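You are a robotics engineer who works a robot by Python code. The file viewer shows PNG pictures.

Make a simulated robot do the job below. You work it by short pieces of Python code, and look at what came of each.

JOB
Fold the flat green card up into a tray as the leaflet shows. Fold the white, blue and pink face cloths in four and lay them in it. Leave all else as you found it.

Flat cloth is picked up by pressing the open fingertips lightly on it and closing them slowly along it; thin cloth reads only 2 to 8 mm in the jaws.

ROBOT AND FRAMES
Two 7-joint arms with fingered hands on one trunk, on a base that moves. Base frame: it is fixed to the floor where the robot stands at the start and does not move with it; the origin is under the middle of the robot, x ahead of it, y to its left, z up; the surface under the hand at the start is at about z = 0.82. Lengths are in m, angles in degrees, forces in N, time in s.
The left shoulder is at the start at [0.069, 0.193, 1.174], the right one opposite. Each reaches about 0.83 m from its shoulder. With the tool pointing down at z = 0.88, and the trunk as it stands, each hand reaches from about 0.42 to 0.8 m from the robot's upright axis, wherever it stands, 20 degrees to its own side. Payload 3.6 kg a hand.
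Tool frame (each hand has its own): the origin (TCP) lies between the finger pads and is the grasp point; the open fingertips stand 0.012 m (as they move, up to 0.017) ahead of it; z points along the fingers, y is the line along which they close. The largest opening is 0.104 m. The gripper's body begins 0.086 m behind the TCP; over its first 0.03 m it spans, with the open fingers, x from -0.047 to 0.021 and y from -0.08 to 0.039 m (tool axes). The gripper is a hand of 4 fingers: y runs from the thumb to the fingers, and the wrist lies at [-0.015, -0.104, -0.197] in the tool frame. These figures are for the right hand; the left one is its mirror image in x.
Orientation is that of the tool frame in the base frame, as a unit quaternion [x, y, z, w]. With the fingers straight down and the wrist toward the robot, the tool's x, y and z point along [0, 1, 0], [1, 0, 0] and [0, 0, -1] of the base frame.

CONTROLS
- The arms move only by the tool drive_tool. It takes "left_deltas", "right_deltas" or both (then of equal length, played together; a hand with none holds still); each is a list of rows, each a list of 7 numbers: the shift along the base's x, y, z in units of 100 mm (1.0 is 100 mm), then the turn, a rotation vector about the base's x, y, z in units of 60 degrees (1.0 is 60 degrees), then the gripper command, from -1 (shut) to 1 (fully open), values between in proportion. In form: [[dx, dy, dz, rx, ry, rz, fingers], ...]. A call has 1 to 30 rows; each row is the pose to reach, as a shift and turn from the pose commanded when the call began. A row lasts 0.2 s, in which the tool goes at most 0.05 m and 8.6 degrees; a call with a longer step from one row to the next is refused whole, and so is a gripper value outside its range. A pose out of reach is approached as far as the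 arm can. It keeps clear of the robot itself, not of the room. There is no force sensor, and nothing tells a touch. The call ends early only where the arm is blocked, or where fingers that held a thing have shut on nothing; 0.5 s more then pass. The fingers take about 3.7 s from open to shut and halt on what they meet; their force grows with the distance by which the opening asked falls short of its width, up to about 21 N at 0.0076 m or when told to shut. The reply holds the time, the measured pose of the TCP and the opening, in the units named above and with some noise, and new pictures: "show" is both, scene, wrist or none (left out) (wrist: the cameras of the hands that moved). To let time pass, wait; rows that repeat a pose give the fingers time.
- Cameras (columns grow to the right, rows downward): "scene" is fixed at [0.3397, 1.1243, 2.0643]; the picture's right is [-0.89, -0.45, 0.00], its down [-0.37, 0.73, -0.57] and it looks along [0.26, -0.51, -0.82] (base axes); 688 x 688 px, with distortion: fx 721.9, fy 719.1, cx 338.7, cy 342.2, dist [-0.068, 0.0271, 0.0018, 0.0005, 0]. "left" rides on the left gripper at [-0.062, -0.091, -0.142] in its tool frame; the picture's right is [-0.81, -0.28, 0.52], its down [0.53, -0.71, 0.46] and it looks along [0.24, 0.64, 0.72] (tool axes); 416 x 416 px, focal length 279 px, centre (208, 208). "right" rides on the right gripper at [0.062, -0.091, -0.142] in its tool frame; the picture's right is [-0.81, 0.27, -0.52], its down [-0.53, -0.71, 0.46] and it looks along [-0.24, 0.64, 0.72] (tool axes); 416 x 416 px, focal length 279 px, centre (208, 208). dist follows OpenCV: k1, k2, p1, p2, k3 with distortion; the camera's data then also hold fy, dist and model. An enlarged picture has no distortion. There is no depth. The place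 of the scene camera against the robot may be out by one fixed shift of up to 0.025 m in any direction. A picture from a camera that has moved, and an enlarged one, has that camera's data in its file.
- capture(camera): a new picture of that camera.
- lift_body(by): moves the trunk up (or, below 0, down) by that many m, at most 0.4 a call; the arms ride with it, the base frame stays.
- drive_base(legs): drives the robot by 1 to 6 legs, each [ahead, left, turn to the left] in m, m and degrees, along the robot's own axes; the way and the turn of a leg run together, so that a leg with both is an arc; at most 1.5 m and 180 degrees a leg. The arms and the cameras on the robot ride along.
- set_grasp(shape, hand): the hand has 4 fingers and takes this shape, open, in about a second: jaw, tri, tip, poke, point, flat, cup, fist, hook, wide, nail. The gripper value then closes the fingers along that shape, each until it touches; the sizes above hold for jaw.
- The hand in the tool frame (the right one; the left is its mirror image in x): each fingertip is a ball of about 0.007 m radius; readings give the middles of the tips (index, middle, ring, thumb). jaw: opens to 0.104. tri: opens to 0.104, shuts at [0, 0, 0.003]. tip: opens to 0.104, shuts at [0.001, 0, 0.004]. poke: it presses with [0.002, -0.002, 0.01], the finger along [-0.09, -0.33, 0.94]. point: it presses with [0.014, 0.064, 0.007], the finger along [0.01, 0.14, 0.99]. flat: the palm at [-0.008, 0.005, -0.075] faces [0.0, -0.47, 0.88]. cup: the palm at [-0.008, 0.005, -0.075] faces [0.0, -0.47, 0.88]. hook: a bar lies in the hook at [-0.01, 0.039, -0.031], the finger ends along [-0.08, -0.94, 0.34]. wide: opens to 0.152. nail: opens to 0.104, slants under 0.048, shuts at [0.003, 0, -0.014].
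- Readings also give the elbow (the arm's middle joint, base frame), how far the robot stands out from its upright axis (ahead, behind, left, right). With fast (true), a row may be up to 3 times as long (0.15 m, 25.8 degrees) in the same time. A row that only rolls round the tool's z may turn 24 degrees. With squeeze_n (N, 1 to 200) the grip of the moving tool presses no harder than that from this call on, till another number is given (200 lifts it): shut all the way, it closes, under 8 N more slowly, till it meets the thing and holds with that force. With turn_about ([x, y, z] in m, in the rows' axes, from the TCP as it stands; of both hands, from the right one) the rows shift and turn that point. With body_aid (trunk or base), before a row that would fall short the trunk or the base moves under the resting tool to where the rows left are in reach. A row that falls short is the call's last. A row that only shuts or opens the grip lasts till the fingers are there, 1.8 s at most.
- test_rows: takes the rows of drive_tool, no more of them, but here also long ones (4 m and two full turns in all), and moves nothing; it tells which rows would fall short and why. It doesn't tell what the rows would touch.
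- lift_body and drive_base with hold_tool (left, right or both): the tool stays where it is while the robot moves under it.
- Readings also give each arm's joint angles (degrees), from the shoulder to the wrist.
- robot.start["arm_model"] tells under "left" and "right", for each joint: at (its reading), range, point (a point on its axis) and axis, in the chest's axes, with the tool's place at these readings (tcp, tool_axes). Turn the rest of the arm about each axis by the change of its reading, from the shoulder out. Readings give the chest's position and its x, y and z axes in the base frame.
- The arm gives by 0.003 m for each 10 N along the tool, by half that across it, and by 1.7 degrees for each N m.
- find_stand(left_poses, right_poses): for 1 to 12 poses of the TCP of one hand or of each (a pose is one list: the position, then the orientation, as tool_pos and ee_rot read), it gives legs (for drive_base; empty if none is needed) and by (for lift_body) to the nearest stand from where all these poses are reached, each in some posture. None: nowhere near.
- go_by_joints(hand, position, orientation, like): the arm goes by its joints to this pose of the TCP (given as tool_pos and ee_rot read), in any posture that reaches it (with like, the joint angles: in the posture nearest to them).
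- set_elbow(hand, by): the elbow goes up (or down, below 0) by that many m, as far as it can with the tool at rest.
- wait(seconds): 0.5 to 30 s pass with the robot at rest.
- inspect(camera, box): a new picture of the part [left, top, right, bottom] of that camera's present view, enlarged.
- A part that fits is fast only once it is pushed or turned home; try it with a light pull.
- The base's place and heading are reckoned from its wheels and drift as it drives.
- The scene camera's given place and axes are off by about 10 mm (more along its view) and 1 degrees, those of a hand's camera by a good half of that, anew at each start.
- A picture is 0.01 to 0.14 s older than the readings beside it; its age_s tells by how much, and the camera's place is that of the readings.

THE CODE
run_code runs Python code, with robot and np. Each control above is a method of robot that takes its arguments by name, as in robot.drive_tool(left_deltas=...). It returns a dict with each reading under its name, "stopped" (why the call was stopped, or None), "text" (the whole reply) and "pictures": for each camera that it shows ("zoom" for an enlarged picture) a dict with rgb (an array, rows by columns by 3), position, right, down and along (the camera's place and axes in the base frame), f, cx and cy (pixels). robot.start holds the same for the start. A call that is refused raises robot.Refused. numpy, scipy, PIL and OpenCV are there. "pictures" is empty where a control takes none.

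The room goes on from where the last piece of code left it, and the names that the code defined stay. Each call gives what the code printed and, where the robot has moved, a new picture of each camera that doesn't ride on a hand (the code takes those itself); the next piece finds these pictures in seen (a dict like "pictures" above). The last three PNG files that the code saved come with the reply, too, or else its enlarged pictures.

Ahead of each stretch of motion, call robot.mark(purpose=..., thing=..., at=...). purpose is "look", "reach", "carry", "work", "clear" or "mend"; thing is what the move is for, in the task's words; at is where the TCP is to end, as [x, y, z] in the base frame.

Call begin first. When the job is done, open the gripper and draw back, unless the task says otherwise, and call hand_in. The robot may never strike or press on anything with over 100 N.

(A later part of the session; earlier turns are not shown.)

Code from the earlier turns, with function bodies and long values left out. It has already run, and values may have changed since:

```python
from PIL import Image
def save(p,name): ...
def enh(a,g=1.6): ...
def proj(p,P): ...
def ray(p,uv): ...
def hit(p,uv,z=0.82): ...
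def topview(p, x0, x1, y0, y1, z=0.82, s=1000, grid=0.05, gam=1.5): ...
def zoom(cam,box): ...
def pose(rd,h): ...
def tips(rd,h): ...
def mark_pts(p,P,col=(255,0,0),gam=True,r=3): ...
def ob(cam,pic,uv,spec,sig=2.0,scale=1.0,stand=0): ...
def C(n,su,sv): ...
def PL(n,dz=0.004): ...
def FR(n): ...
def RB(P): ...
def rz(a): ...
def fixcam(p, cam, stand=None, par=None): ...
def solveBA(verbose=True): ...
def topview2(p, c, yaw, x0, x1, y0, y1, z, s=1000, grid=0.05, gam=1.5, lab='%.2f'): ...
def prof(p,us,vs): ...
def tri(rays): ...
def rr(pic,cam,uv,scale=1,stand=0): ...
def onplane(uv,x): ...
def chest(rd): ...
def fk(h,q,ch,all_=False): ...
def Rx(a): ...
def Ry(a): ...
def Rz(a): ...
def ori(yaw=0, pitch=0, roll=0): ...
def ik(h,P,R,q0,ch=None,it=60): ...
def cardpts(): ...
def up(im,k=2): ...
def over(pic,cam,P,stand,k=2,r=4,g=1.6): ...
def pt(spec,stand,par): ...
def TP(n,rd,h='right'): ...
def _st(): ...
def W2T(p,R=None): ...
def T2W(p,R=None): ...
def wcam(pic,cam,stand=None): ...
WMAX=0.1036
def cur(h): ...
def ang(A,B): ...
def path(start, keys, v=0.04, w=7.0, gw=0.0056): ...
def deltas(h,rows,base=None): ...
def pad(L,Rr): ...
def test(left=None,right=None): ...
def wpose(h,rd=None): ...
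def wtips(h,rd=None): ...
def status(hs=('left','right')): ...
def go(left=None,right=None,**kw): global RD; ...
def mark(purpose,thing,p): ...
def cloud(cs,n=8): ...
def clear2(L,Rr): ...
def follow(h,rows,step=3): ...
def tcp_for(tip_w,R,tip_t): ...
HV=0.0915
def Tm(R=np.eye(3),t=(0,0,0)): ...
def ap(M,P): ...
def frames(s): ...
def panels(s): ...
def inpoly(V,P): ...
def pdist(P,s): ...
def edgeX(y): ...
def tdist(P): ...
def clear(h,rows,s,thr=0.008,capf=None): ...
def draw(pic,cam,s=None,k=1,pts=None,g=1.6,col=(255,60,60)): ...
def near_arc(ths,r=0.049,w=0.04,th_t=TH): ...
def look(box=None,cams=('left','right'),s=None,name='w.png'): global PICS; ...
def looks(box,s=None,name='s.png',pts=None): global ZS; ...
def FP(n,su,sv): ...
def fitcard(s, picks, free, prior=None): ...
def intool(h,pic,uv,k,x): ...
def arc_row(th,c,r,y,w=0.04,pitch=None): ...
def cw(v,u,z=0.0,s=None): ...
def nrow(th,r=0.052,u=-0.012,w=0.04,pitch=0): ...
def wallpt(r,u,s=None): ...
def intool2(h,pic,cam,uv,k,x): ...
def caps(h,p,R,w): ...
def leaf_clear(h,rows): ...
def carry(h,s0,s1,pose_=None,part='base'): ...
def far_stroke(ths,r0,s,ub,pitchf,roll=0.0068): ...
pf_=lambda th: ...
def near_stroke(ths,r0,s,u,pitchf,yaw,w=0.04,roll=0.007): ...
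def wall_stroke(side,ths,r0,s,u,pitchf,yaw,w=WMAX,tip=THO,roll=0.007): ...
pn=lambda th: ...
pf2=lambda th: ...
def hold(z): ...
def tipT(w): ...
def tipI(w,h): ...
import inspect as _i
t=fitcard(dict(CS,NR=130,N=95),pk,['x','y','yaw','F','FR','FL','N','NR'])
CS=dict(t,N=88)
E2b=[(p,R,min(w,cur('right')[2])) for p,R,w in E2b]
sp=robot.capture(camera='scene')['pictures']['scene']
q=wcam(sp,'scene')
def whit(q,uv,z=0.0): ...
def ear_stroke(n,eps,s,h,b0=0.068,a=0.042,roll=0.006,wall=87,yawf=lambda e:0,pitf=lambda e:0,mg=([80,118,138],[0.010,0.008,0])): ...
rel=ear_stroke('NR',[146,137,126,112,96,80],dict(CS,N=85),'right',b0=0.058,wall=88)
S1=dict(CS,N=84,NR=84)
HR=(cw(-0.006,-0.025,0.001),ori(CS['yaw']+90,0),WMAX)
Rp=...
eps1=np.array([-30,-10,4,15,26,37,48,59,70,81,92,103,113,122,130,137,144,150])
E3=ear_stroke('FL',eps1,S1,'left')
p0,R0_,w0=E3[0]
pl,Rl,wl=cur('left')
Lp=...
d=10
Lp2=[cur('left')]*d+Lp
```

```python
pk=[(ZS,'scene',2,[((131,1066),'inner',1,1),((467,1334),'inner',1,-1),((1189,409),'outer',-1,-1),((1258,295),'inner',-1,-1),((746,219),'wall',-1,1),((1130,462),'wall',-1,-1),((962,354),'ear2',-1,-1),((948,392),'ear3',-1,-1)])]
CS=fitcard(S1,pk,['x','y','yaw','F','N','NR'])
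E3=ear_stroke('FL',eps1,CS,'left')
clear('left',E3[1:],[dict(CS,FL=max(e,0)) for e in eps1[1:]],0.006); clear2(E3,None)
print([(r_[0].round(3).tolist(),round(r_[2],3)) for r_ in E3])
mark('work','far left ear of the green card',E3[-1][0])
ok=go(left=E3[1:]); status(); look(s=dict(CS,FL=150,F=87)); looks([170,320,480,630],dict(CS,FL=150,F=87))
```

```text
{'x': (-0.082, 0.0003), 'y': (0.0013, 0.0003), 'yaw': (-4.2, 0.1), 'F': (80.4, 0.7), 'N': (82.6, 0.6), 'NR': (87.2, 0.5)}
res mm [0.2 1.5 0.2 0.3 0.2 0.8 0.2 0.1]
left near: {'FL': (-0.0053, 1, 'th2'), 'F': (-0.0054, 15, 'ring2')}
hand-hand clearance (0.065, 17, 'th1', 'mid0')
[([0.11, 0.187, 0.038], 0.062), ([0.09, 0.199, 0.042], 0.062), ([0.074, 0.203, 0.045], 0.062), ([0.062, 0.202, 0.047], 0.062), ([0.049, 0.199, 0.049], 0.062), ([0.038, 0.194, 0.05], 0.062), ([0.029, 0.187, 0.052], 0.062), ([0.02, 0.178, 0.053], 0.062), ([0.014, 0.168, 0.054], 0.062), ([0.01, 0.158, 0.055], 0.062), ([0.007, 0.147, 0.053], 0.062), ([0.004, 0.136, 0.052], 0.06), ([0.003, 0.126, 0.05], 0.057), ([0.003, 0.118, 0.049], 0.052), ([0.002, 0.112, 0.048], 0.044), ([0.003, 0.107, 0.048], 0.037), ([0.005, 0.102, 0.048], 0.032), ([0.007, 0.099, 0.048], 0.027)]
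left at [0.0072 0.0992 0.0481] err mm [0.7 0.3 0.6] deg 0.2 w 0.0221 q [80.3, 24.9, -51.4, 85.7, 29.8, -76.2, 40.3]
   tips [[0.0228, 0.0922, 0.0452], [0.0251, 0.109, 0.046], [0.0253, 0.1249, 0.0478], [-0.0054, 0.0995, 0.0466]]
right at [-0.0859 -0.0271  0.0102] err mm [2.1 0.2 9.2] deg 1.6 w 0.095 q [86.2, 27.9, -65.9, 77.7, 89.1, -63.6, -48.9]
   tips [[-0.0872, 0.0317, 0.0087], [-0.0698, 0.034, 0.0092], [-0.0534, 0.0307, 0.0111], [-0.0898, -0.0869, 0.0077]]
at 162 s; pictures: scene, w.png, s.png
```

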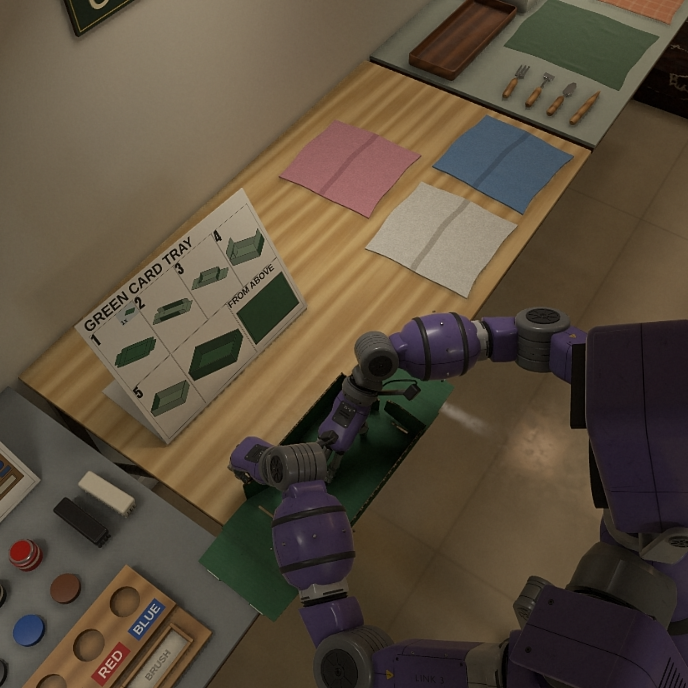

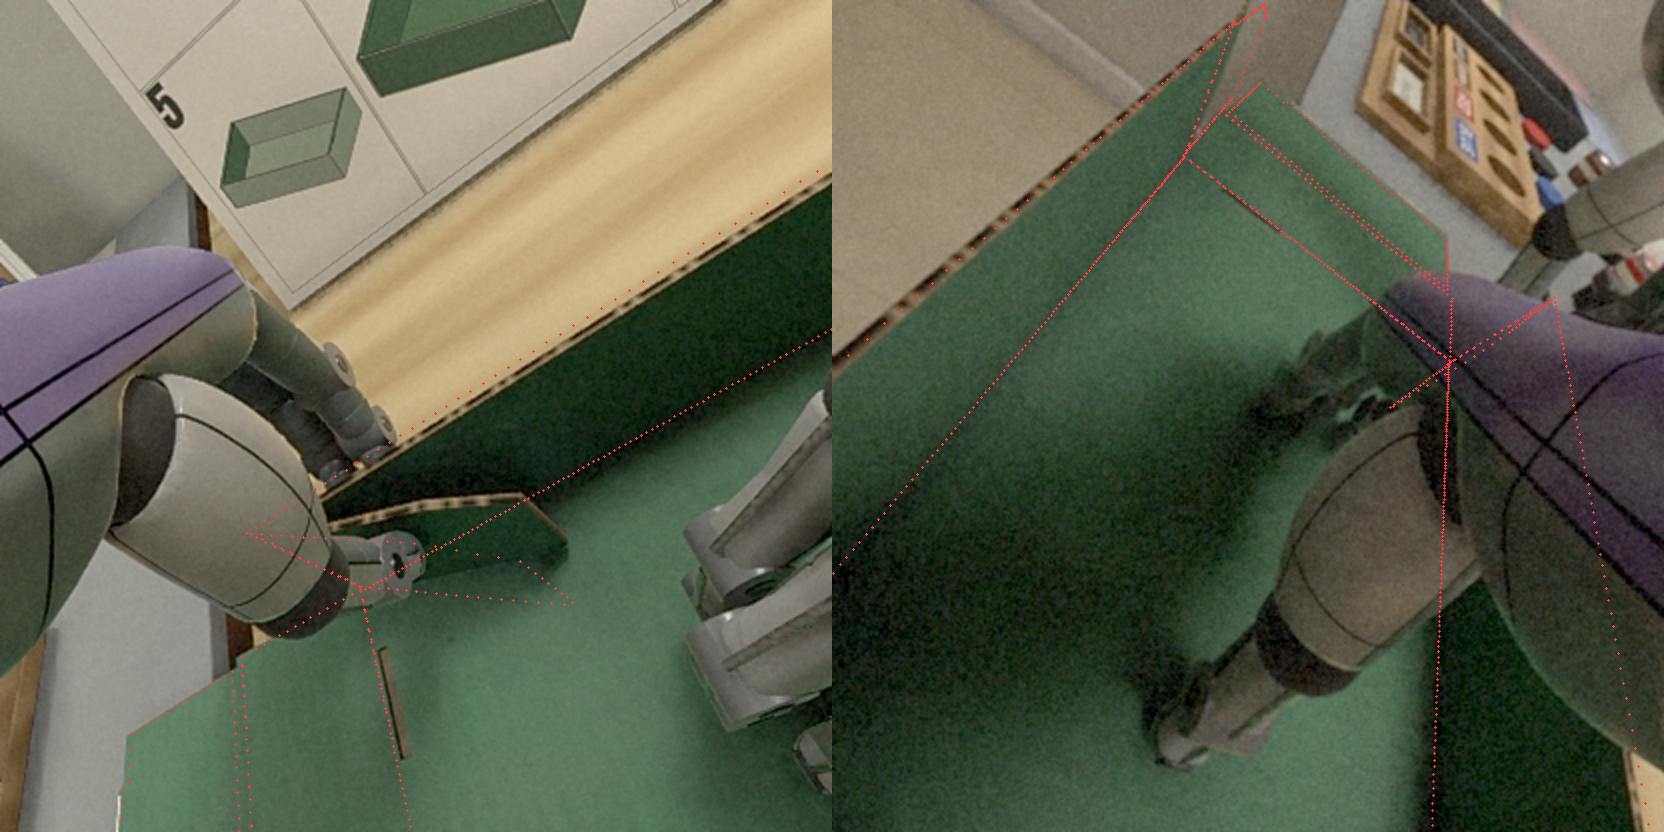

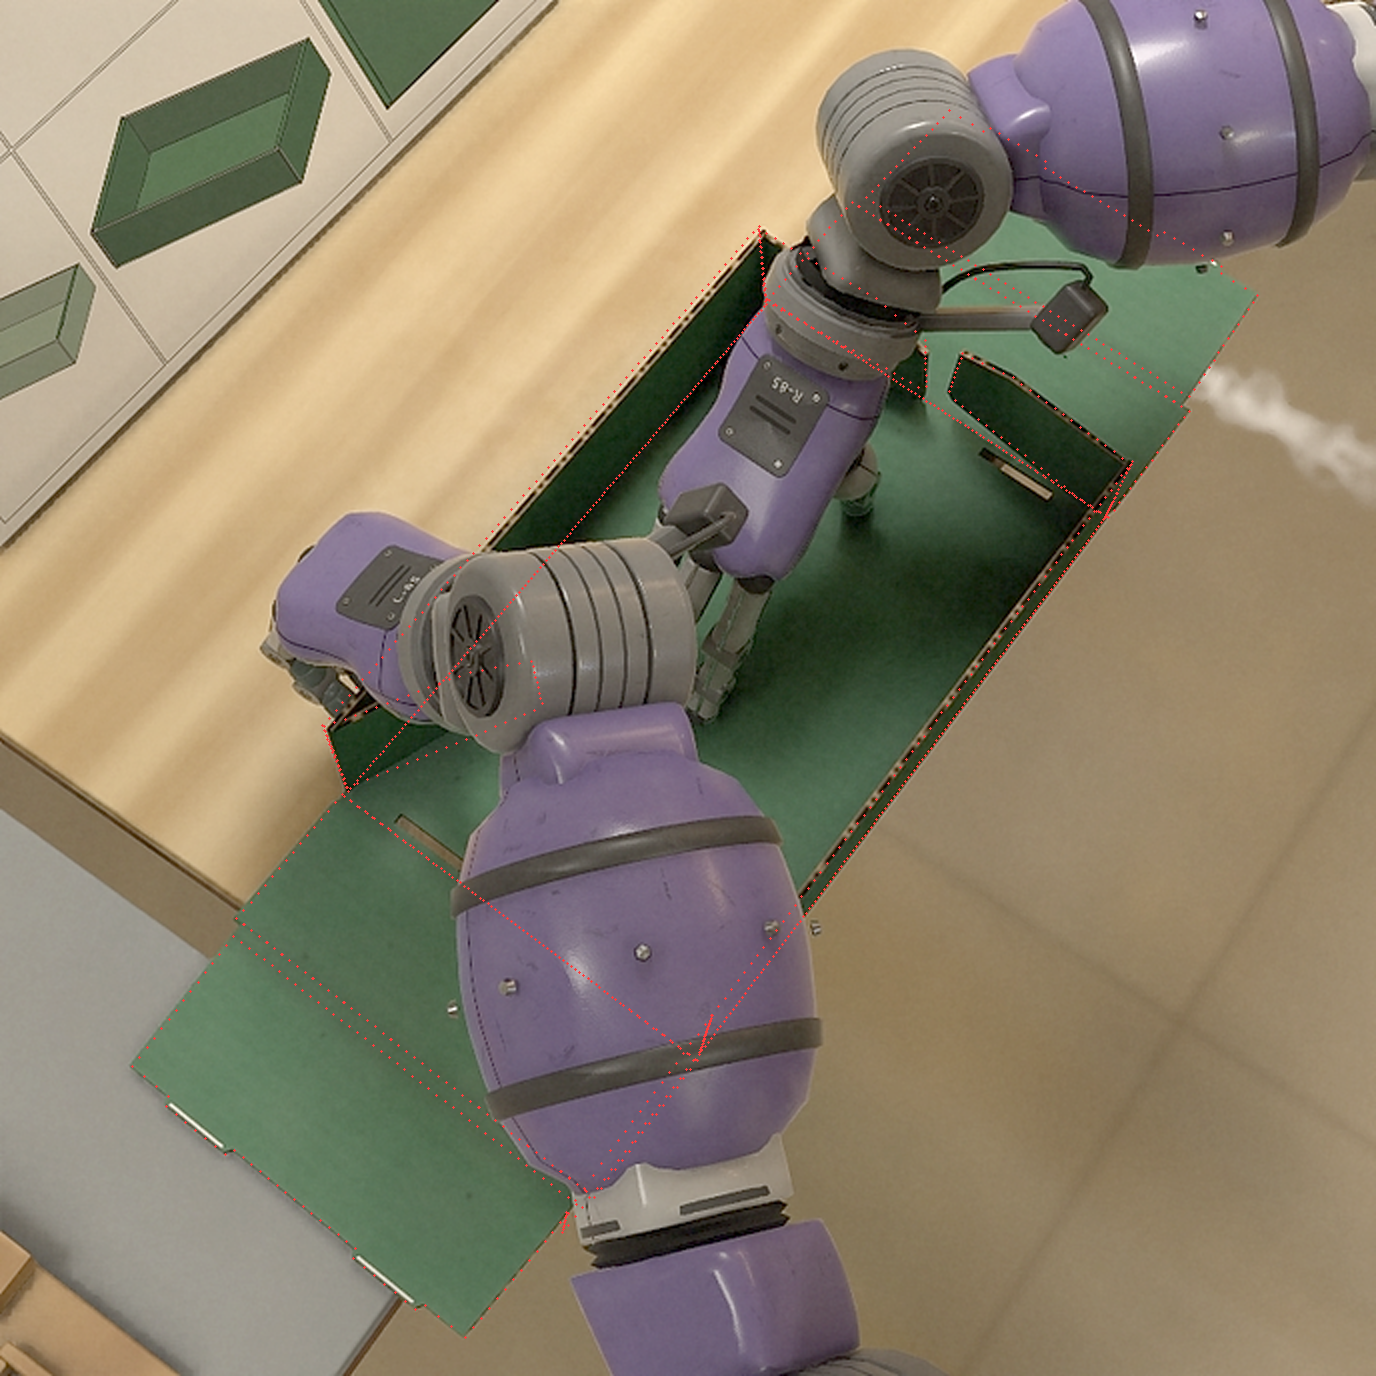

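```python
S1=dict(CS,FL=90,F=82,NL=-12)
eps2=np.array([-48,-26,-6,10,24,37,48,59,70,81,92,103,113,122,130,138,145,151,155])
E4=ear_stroke('NL',eps2,S1,'left',b0=0.058,yawf=lambda e:np.interp(e,[-48,70],[-32,0]),pitf=lambda e:np.interp(e,[-48,60],[14,0]))
p0,R0_,w0=E4[0]
Lp=path(cur('left'),[(*E3[15],0.02),(*E3[13],0.02),(*E3[11],0.02),(*E3[9],0.025),(*E3[7],0.025),(cw(0.055,0.208,0.087),ori(CS['yaw']-3,0),0.06),(cw(-0.11,0.212,0.098),ori(CS['yaw']-26,10),w0),(p0+[-0.002,0,0.04],R0_,w0),(p0,R0_,w0,0.025)])
clear('left',Lp[7:],S1,0.012); follow('left',Lp+E4); clear2(Lp+E4,None); test(left=Lp+E4)
print([(r_[0].round(3).tolist(),round(r_[2],3)) for r_ in E4])
```

```text
left near: {'NL': (0.003, 9, 'ring1')}
   0 [ 81.  27. -53.  87.  31. -75.  41.] 0.0 40
   3 [ 84.  30. -58.  88.  35. -73.  44.] 0.0 42
   6 [ 86.  36. -60.  87.  41. -69.  41.] 0.0 46
   9 [ 86.  50. -59. 100.  51. -68.  36.] 0.0 44
   12 [ 73.  76. -56. 127.  56. -46.  29.] 0.0 17
   15 [ 58.  90. -63. 137.  31. -22.  42.] 0.0 7
   18 [ 56.  86. -61. 134.  29. -29.  46.] 0.0 10
   21 [ 63.  74. -56. 131.  37. -54.  49.] 0.0 13
   24 [ 70.  62. -57. 128.  37. -72.  56.] 0.0 16
   27 [ 75.  56. -62. 127.  34. -78.  62.] 0.0 17
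   30 [ 79.  52. -68. 127.  33. -80.  66.] 0.0 17
   33 [ 83.  51. -72. 127.  32. -81.  69.] 0.0 17
   35 [ 84.  50. -74. 127.  32. -81.  71.] 0.0 17
hand-hand clearance (0.066, 0, 'th1', 'mid0')
test 36 rows: every row is in reach
left fingertips at the last pose, as now bent (base frame): [[0.576, 0.76, 0.866], [0.579, 0.776, 0.866], [0.582, 0.793, 0.869], [0.544, 0.772, 0.867]]
[([-0.238, 0.213, 0.032], 0.052), ([-0.224, 0.225, 0.036], 0.052), ([-0.207, 0.23, 0.04], 0.052), ([-0.192, 0.227, 0.043], 0.052), ([-0.18, 0.221, 0.046], 0.052), ([-0.171, 0.213, 0.048], 0.052), ([-0.164, 0.204, 0.05], 0.052), ([-0.159, 0.194, 0.051], 0.052), ([-0.155, 0.183, 0.052], 0.052), ([-0.152, 0.174, 0.052], 0.051), ([-0.151, 0.165, 0.052], 0.052), ([-0.151, 0.155, 0.051], 0.051), ([-0.152, 0.148, 0.05], 0.048), ([-0.152, 0.141, 0.049], 0.043), ([-0.152, 0.136, 0.049], 0.036), ([-0.153, 0.131, 0.049], 0.029), ([-0.155, 0.128, 0.048], 0.025), ([-0.157, 0.125, 0.048], 0.022), ([-0.158, 0.124, 0.048], 0.019)]
at 164 s; pictures: scene
```

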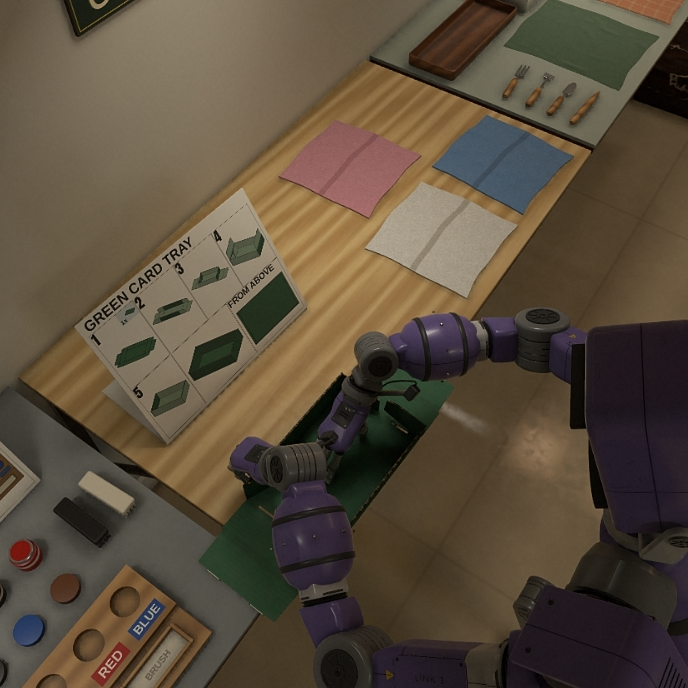

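```python
z=zoom('right',[140,0,240,100]); Image.fromarray(draw(z,'right',dict(S1,NL=-12),2)).save('w.png')
```

```text
at 166 s; pictures: w.png
```

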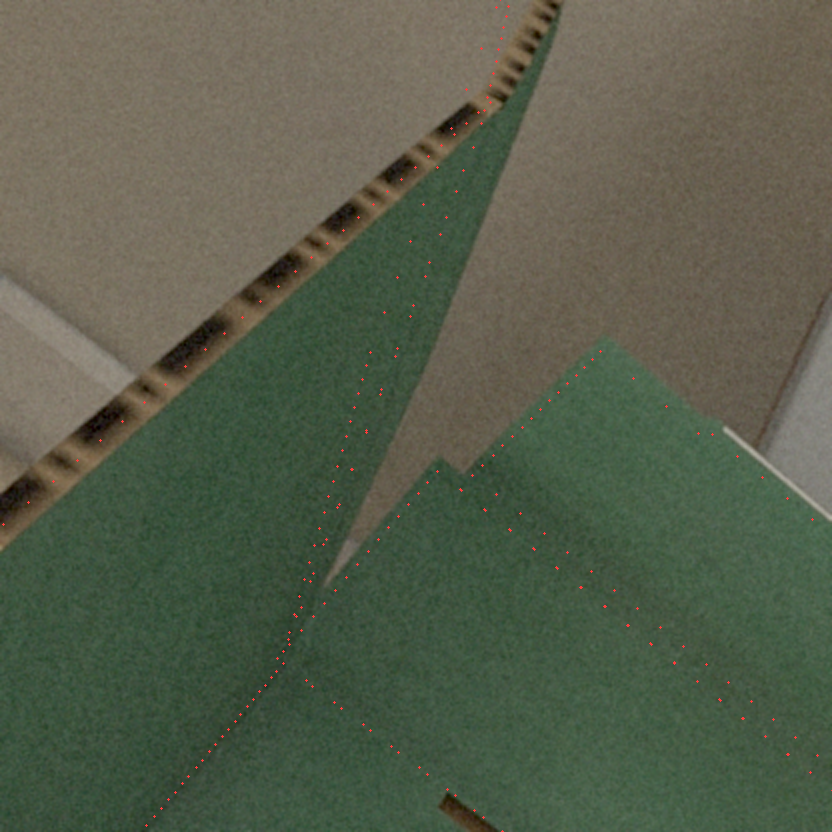

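```python
mark('reach','near left ear of the green card',p0)
ok=go(left=Lp)
if ok:
    mark('work','near left ear of the green card',E4[-1][0]); ok=go(left=E4[1:])
status(); S2=dict(S1,NL=153,N=87); look(s=S2); looks([170,320,480,630],S2)
```

```text
left at [-0.1598  0.1245  0.0481] err mm [-1.3  0.8  0. ] deg 0.4 w 0.0208 q [63.2, 42.3, -49.4, 127.4, 26.0, -90.1, 55.5]
   tips [[-0.1483, 0.1183, 0.0457], [-0.1444, 0.1346, 0.0463], [-0.1449, 0.152, 0.0486], [-0.1712, 0.1264, 0.0475]]
right at [-0.0852 -0.0263  0.011 ] err mm [ 2.7  1.  10. ] deg 1.3 w 0.0917 q [86.4, 27.7, -66.0, 77.5, 88.7, -63.7, -48.6]
   tips [[-0.0863, 0.0325, 0.0091], [-0.0688, 0.0343, 0.008], [-0.0526, 0.0313, 0.0115], [-0.0892, -0.0814, 0.0089]]
at 176 s; pictures: scene, w.png, s.png
```

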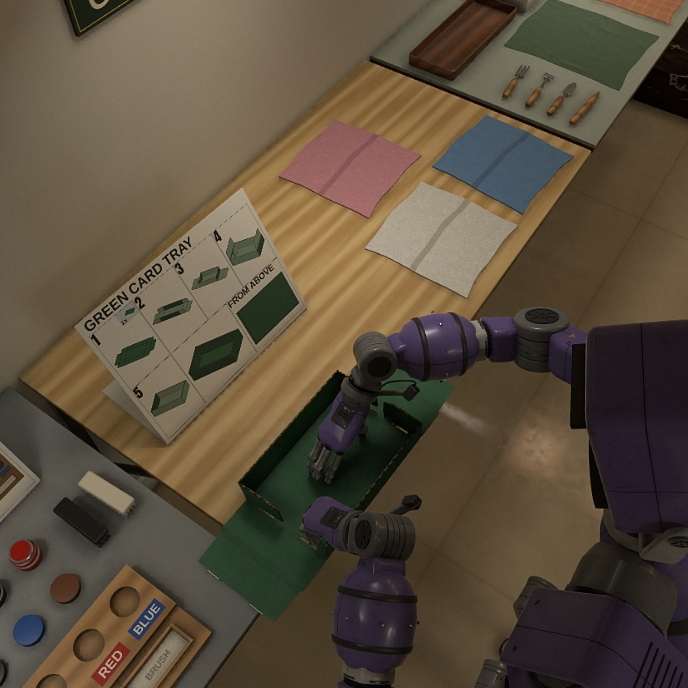

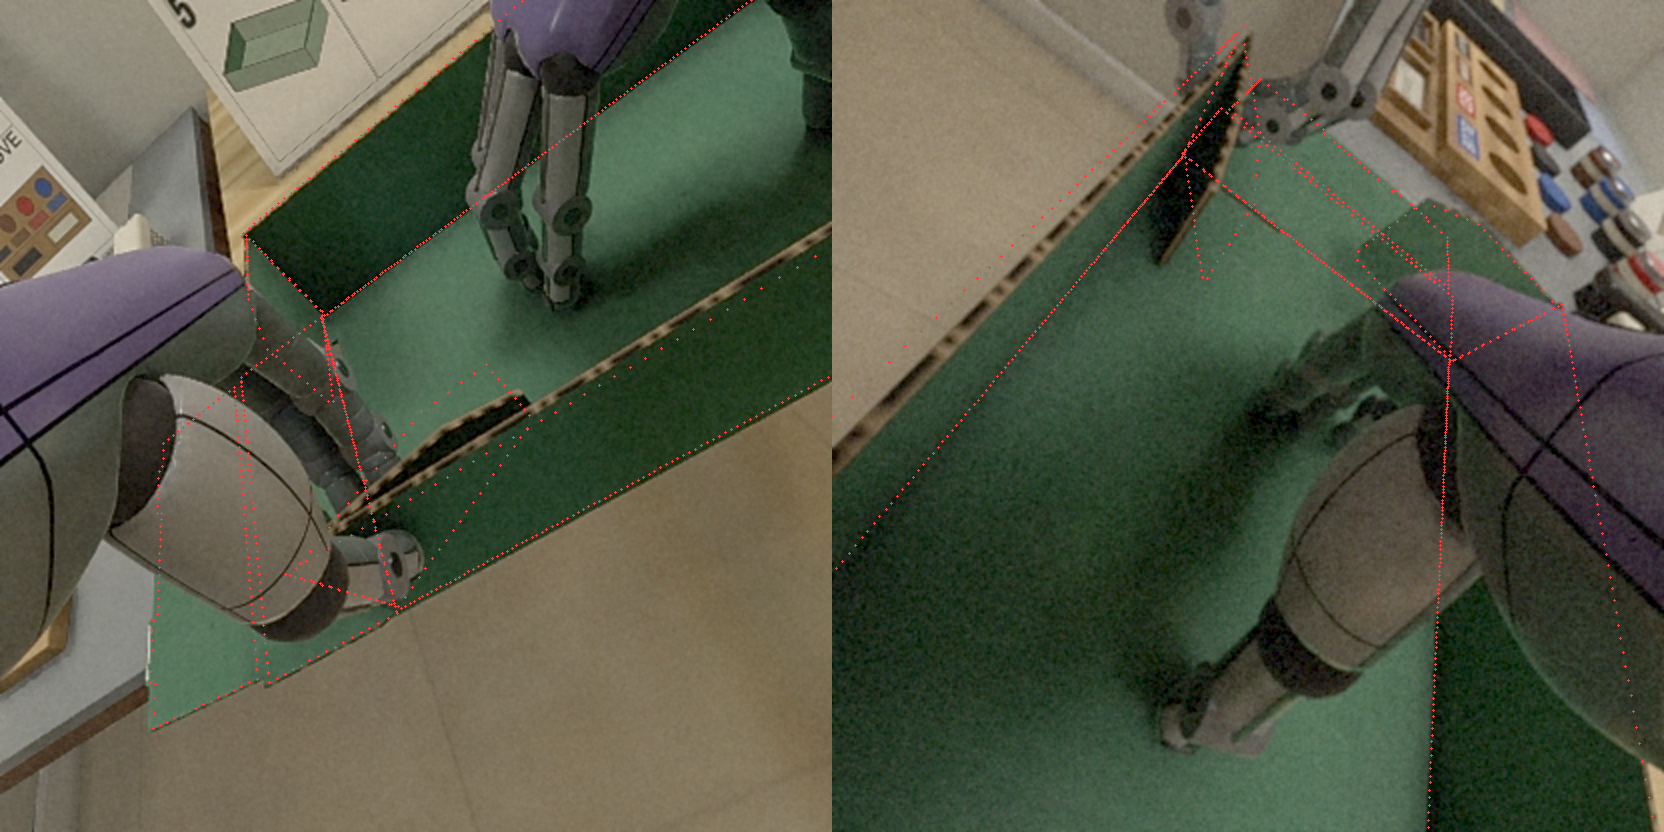

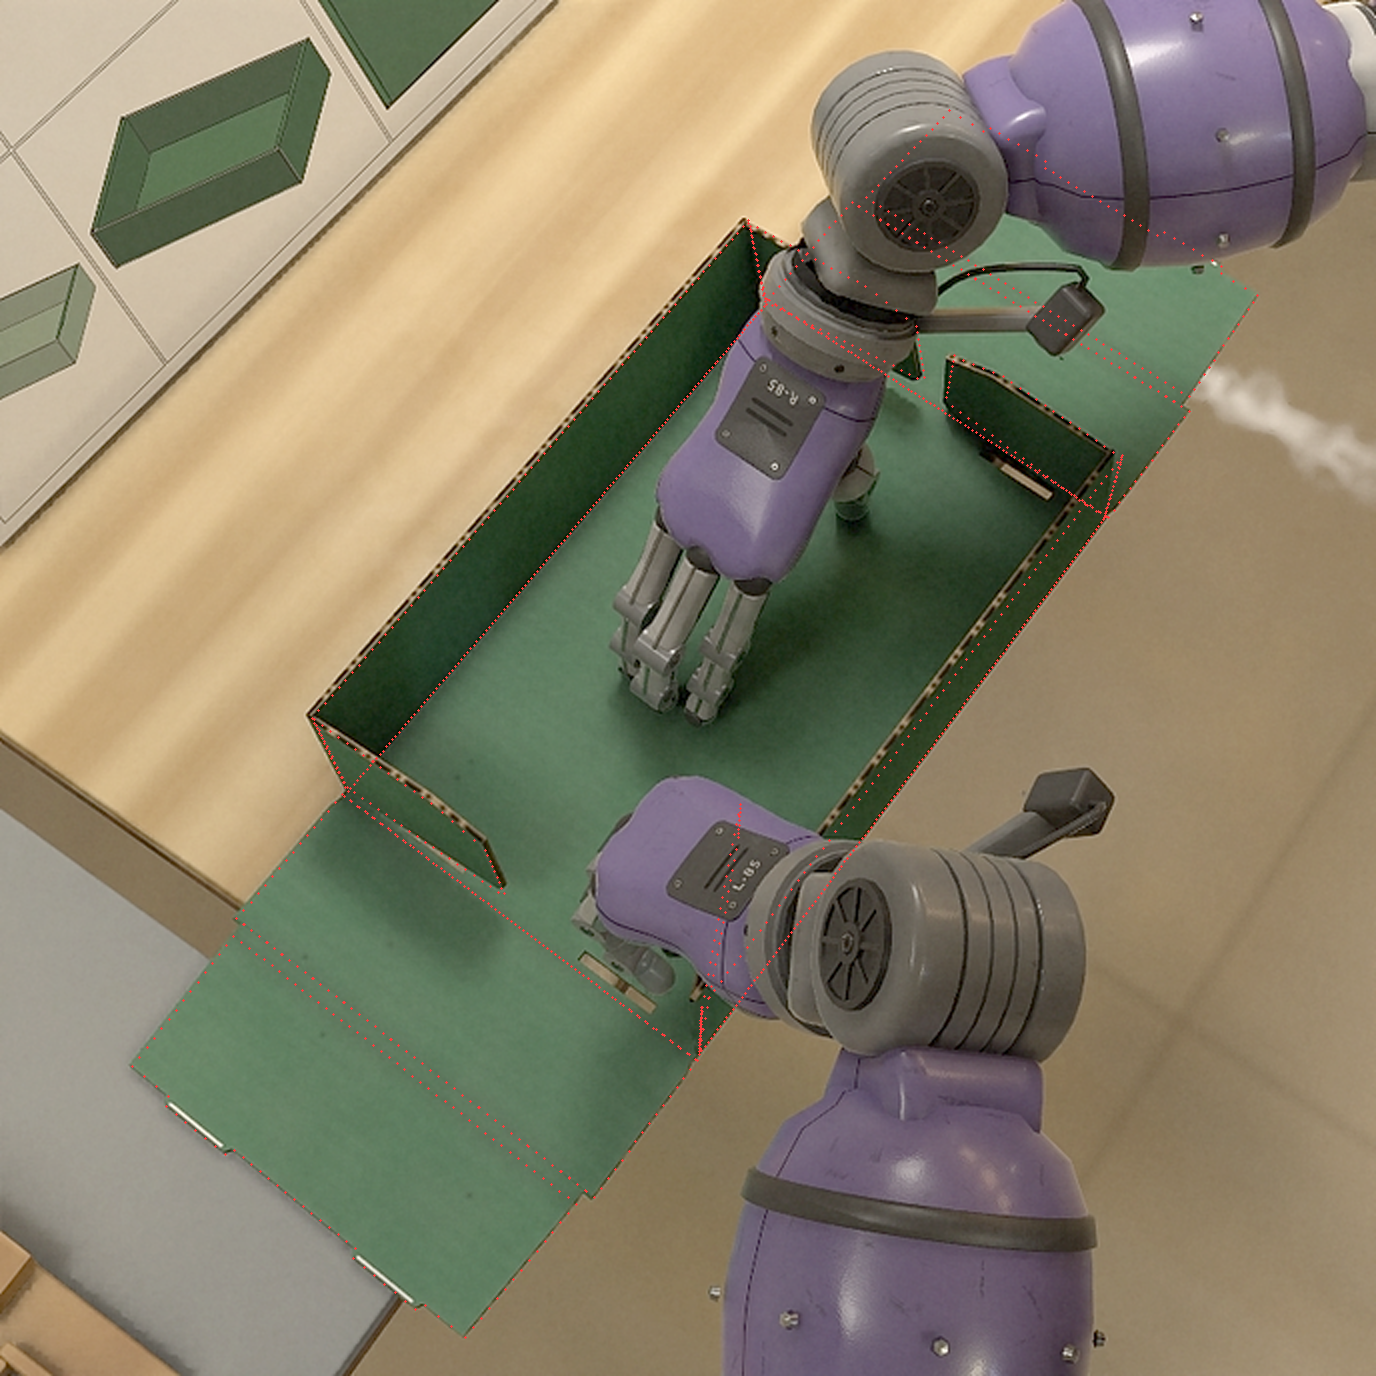

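```python
S1=dict(CS,FL=90,F=81,NL=90,N=83); CS=S1
def mind(h,row,s,keys,names=None):
    P,rad,nm=cloud(caps(h,*row),12); D=pdist(P,s); d=np.min([D[k] for k in keys],axis=0)-rad
    if names: d=np.where([str(n).startswith(names) for n in nm],d,9)
    j=d.argmin(); return d[j],str(nm[j])
def flap_pose(h,e,th,s,v,r,R,w=WMAX,gap=0.0):
    su=1 if e=='L' else -1; t=dict(s,**{e:th}); F=frames(t)[e]
    for n in np.arange(0.06,0.0,-0.0005):
        row=(tcp_for(ap(F,[v,su*r,-n]),R,tipT(w)),R,w); d,nm=mind(h,row,t,[e,e+'t',e+'i'])
        if d<=gap: break
    return row,n,nm
ths=np.array([0,6,14,23,32,41,50,59,68,76,83,89,93])
FLp=[]
for th in ths:
    R=ori(CS['yaw']+np.interp(th,[0,90],[-25,-45]),np.interp(th,[0,90],[72,56]))
    row,n,nm=flap_pose('left','L',th,CS,np.interp(th,[0,90],[-0.071,-0.064]),np.interp(th,[0,90],[0.112,0.105]),R); FLp.append(row)
    print(th,row[0].round(3),round(n,4),nm,end=' '); clear('left',[row],dict(CS,L=th),0.015)
rel=ear_stroke('NL',[147,138,126,112,96,82],dict(CS,N=85),'left',b0=0.058,wall=88)
p0,R0_,_=FLp[0]
Lp=path(cur('left'),[(*r_,0.015) for r_ in rel]+[(cw(-0.098,0.215,0.056),ori(CS['yaw']-8,20),0.066),(p0+[-0.04,0.012,0.0],ori(CS['yaw']-22,60),0.098),(p0+[-0.012,0.003,-0.010],R0_,WMAX,0.02),(p0+[0,0,-0.005],R0_,WMAX,0.012)])
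print(len(Lp)); clear('left',Lp[8:],CS,0.015); follow('left',Lp+FLp); clear2(Lp+FLp,None); test(left=Lp+FLp)
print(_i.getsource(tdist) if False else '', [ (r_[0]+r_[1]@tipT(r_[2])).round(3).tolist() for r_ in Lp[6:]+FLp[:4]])
```

```text
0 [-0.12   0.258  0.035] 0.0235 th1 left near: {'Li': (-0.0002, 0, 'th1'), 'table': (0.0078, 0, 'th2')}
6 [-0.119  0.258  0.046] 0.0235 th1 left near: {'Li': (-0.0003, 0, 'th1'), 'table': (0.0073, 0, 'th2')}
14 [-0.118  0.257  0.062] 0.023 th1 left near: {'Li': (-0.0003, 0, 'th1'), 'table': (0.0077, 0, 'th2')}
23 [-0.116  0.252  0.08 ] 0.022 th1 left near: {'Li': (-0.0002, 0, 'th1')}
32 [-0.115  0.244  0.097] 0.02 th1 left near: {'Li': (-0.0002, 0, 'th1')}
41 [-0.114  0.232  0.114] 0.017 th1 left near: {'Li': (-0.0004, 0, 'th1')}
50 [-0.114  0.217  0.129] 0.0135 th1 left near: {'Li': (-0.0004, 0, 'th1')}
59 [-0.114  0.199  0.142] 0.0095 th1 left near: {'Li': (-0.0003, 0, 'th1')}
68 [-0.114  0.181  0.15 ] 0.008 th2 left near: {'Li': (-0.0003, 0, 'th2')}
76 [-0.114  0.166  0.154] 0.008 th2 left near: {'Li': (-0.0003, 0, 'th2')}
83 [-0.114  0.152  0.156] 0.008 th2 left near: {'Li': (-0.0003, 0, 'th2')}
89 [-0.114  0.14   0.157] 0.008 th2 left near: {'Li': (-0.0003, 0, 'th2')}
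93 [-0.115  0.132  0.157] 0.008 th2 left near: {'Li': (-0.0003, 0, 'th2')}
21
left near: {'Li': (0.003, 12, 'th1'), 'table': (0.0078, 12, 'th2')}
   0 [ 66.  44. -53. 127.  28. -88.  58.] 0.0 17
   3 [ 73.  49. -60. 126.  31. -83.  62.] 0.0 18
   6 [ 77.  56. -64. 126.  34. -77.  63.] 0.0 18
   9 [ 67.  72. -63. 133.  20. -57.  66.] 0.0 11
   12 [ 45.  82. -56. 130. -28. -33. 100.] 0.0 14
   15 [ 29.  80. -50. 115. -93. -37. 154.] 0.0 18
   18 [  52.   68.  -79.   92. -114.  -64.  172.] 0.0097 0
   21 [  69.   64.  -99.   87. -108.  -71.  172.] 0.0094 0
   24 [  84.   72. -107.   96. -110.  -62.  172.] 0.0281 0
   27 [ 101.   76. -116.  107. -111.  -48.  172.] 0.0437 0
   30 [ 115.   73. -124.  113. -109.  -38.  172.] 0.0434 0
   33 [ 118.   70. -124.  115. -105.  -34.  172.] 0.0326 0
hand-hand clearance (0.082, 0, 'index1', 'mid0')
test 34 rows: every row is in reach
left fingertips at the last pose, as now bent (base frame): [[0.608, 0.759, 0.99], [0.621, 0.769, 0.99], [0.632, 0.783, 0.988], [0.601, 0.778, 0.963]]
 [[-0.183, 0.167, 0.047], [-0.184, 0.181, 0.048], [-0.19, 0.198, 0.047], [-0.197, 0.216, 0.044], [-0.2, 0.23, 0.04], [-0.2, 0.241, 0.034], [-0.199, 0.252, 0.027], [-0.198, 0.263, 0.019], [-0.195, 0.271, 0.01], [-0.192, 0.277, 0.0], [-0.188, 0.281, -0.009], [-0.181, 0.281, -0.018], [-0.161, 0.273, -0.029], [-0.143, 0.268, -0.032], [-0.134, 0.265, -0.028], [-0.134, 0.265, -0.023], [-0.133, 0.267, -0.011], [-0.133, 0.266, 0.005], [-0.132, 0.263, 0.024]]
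at 178 s; pictures: scene
```

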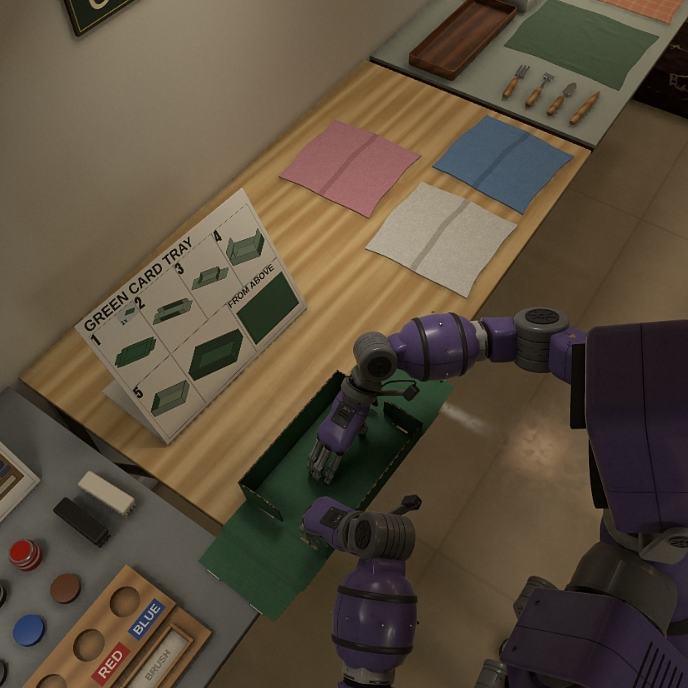

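```python
def flap_rows(h,e,s,ths,y0,y1,p0_=72,p1_=56,v0=-0.071,v1=-0.064):
    out=[]
    for th in ths:
        R=ori(s['yaw']+np.interp(th,[0,90],[y0,y1]),np.interp(th,[0,90],[p0_,p1_]))
        out.append(flap_pose(h,e,th,s,np.interp(th,[0,90],[v0,v1]),np.interp(th,[0,90],[0.112,0.105]),R)[0])
    return out
for y0,y1 in((-40,-60),(-48,-70)):
    FLp=flap_rows('left','L',CS,ths,y0,y1,68,48); p0,R0_,_=FLp[0]
    Lp=path(cur('left'),[(*r_,0.015) for r_ in rel]+[(cw(-0.098,0.215,0.056),ori(CS['yaw']-22,12),0.066),(p0+[-0.04,0.012,0.0],ori(CS['yaw']+y0+2,56),0.098),(p0+[-0.012,0.003,-0.010],R0_,WMAX,0.02),(p0+[0,0,-0.005],R0_,WMAX,0.012)])
    print(y0,y1); follow('left',Lp+FLp); clear('left',Lp[8:],CS,0.015); print((p0+R0_@[0.015,-0.104,-0.197]).round(3))
```

```text
-40 -60
   0 [ 66.  44. -53. 127.  28. -88.  58.] 0.0 17
   3 [ 73.  49. -60. 126.  31. -83.  62.] 0.0 18
   6 [ 77.  56. -64. 126.  35. -77.  63.] 0.0 18
   9 [ 73.  71. -64. 129.  38. -53.  49.] 0.0 15
   12 [ 63.  83. -63. 125.  33. -20.  42.] 0.0 19
   15 [  9.  72. -12. 112.  -8.  11.  66.] 0.0 32
   18 [13. 53. -8. 93. -9. 41. 54.] 0.0 51
   21 [ 27.  43. -14.  76. -10.  55.  52.] 0.0 60
   24 [ 28.  49. -15.  83.  -9.  51.  57.] 0.0 61
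   27 [ 33.  60. -21.  94. -11.  42.  68.] 0.0 50
   30 [ 48.  65. -34. 102. -18.  34.  80.] 0.0 42
   33 [ 62.  64. -48. 105. -25.  31.  90.] 0.0 39
   34 [ 64.  64. -50. 106. -25.  29.  91.] 0.0 38
left near: {'Li': (0.0013, 13, 'th0'), 'table': (0.0078, 13, 'th2')}
[-0.268  0.417  0.004]
-48 -70
   0 [ 66.  44. -53. 127.  28. -88.  58.] 0.0 17
   3 [ 73.  49. -60. 126.  31. -83.  62.] 0.0 18
   6 [ 77.  55. -64. 126.  34. -77.  63.] 0.0 18
   9 [ 73.  70. -64. 129.  37. -57.  52.] 0.0 15
   12 [ 65.  82. -64. 125.  39. -23.  37.] 0.0 19
   15 [ 64.  84. -74. 112.  34.  14.  32.] 0.0 32
   18 [ 54.  75. -71.  91.  31.  47.  29.] 0.0 53
   21 [ 53.  57. -65.  66.  26.  70.  33.] 0.0 45
   24 [ 53.  59. -61.  70.  22.  66.  38.] 0.0 49
   27 [ 60.  67. -61.  83.  14.  56.  50.] 0.0 59
   30 [ 70.  69. -63.  93.   2.  47.  64.] 0.0 51
   33 [ 78.  66. -67.  97. -10.  43.  77.] 0.0 47
   35 [ 81.  64. -68.  98. -14.  41.  81.] 0.0 46
left near: {'Li': (0.0017, 14, 'th0'), 'table': (0.0078, 14, 'th2')}
[-0.246  0.434 -0.007]
at 178 s; pictures: none, as the robot has not moved
```

```python
y0,y1=-46,-66
FLp=flap_rows('left','L',CS,ths,y0,y1,68,48); p0,R0_,_=FLp[0]
Lp=path(cur('left'),[(*r_,0.015) for r_ in rel]+[(cw(-0.098,0.215,0.056),ori(CS['yaw']-22,12),0.066),(p0+[-0.04,0.012,-0.002],ori(CS['yaw']+y0+2,56),0.098),(p0+[-0.012,0.003,-0.013],R0_,WMAX,0.02),(p0+[0,0,-0.007],R0_,WMAX,0.012)])
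clear('left',Lp[8:],CS,0.015); test(left=Lp+FLp)
for th,row in zip(ths,FLp): print(th,mind('left',row,dict(CS,L=th),['L','Lt','Li']),(row[0]+row[1]@tipT(WMAX)).round(3))
mark('reach','left end wall of the green card',Lp[-1][0])
ok=go(left=Lp); status(); look(s=CS); looks([170,340,480,650],CS)
```

```text
left near: {'Li': (0.0024, 14, 'th0'), 'table': (0.0078, 14, 'th2')}
test 36 rows: every row is in reach
left fingertips at the last pose, as now bent (base frame): [[0.594, 0.746, 0.983], [0.611, 0.751, 0.984], [0.626, 0.761, 0.982], [0.594, 0.77, 0.959]]
0 (np.float64(-4.16469393454931e-05), 'th0') [-0.134  0.265 -0.039]
6 (np.float64(-6.876956130534226e-05), 'th0') [-0.133  0.268 -0.023]
14 (np.float64(-6.439608332082201e-05), 'th1') [-0.133  0.268 -0.001]
23 (np.float64(-0.00017313133593006326), 'th1') [-0.132  0.264  0.021]
32 (np.float64(-5.757460499269604e-05), 'th1') [-0.132  0.257  0.042]
41 (np.float64(-0.0004227626550003926), 'th1') [-0.132  0.245  0.06 ]
50 (np.float64(-3.235179626464267e-05), 'th1') [-0.132  0.232  0.076]
59 (np.float64(-0.00042093548305823826), 'th1') [-0.133  0.215  0.089]
68 (np.float64(-0.0003000000000000433), 'th2') [-0.133  0.2    0.097]
76 (np.float64(-0.0003000000000000398), 'th2') [-0.134  0.186  0.102]
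83 (np.float64(-0.0003000000000000346), 'th2') [-0.134  0.174  0.105]
89 (np.float64(-0.0003000000000000832), 'th2') [-0.134  0.163  0.106]
93 (np.float64(-0.0003000000000000294), 'th2') [-0.135  0.156  0.106]
left at [-0.1203  0.25    0.0106] err mm [ 1.1 -0.3  0.2] deg 0.2 w 0.099 q [57.9, 58.2, -73.2, 67.6, 32.7, 68.2, 29.2]
   tips [[-0.109, 0.2267, 0.0638], [-0.0958, 0.2375, 0.0633], [-0.0847, 0.2506, 0.0653], [-0.1339, 0.2655, -0.045]]
right at [-0.0853 -0.025   0.0112] err mm [ 2.7  2.3 10.2] deg 1.6 w 0.0904 q [86.4, 27.7, -65.9, 77.6, 89.0, -63.6, -48.7]
   tips [[-0.0865, 0.0338, 0.0097], [-0.0697, 0.0322, 0.0087], [-0.0527, 0.0327, 0.0121], [-0.0899, -0.0806, 0.0081]]
at 186 s; pictures: scene, w.png, s.png
```

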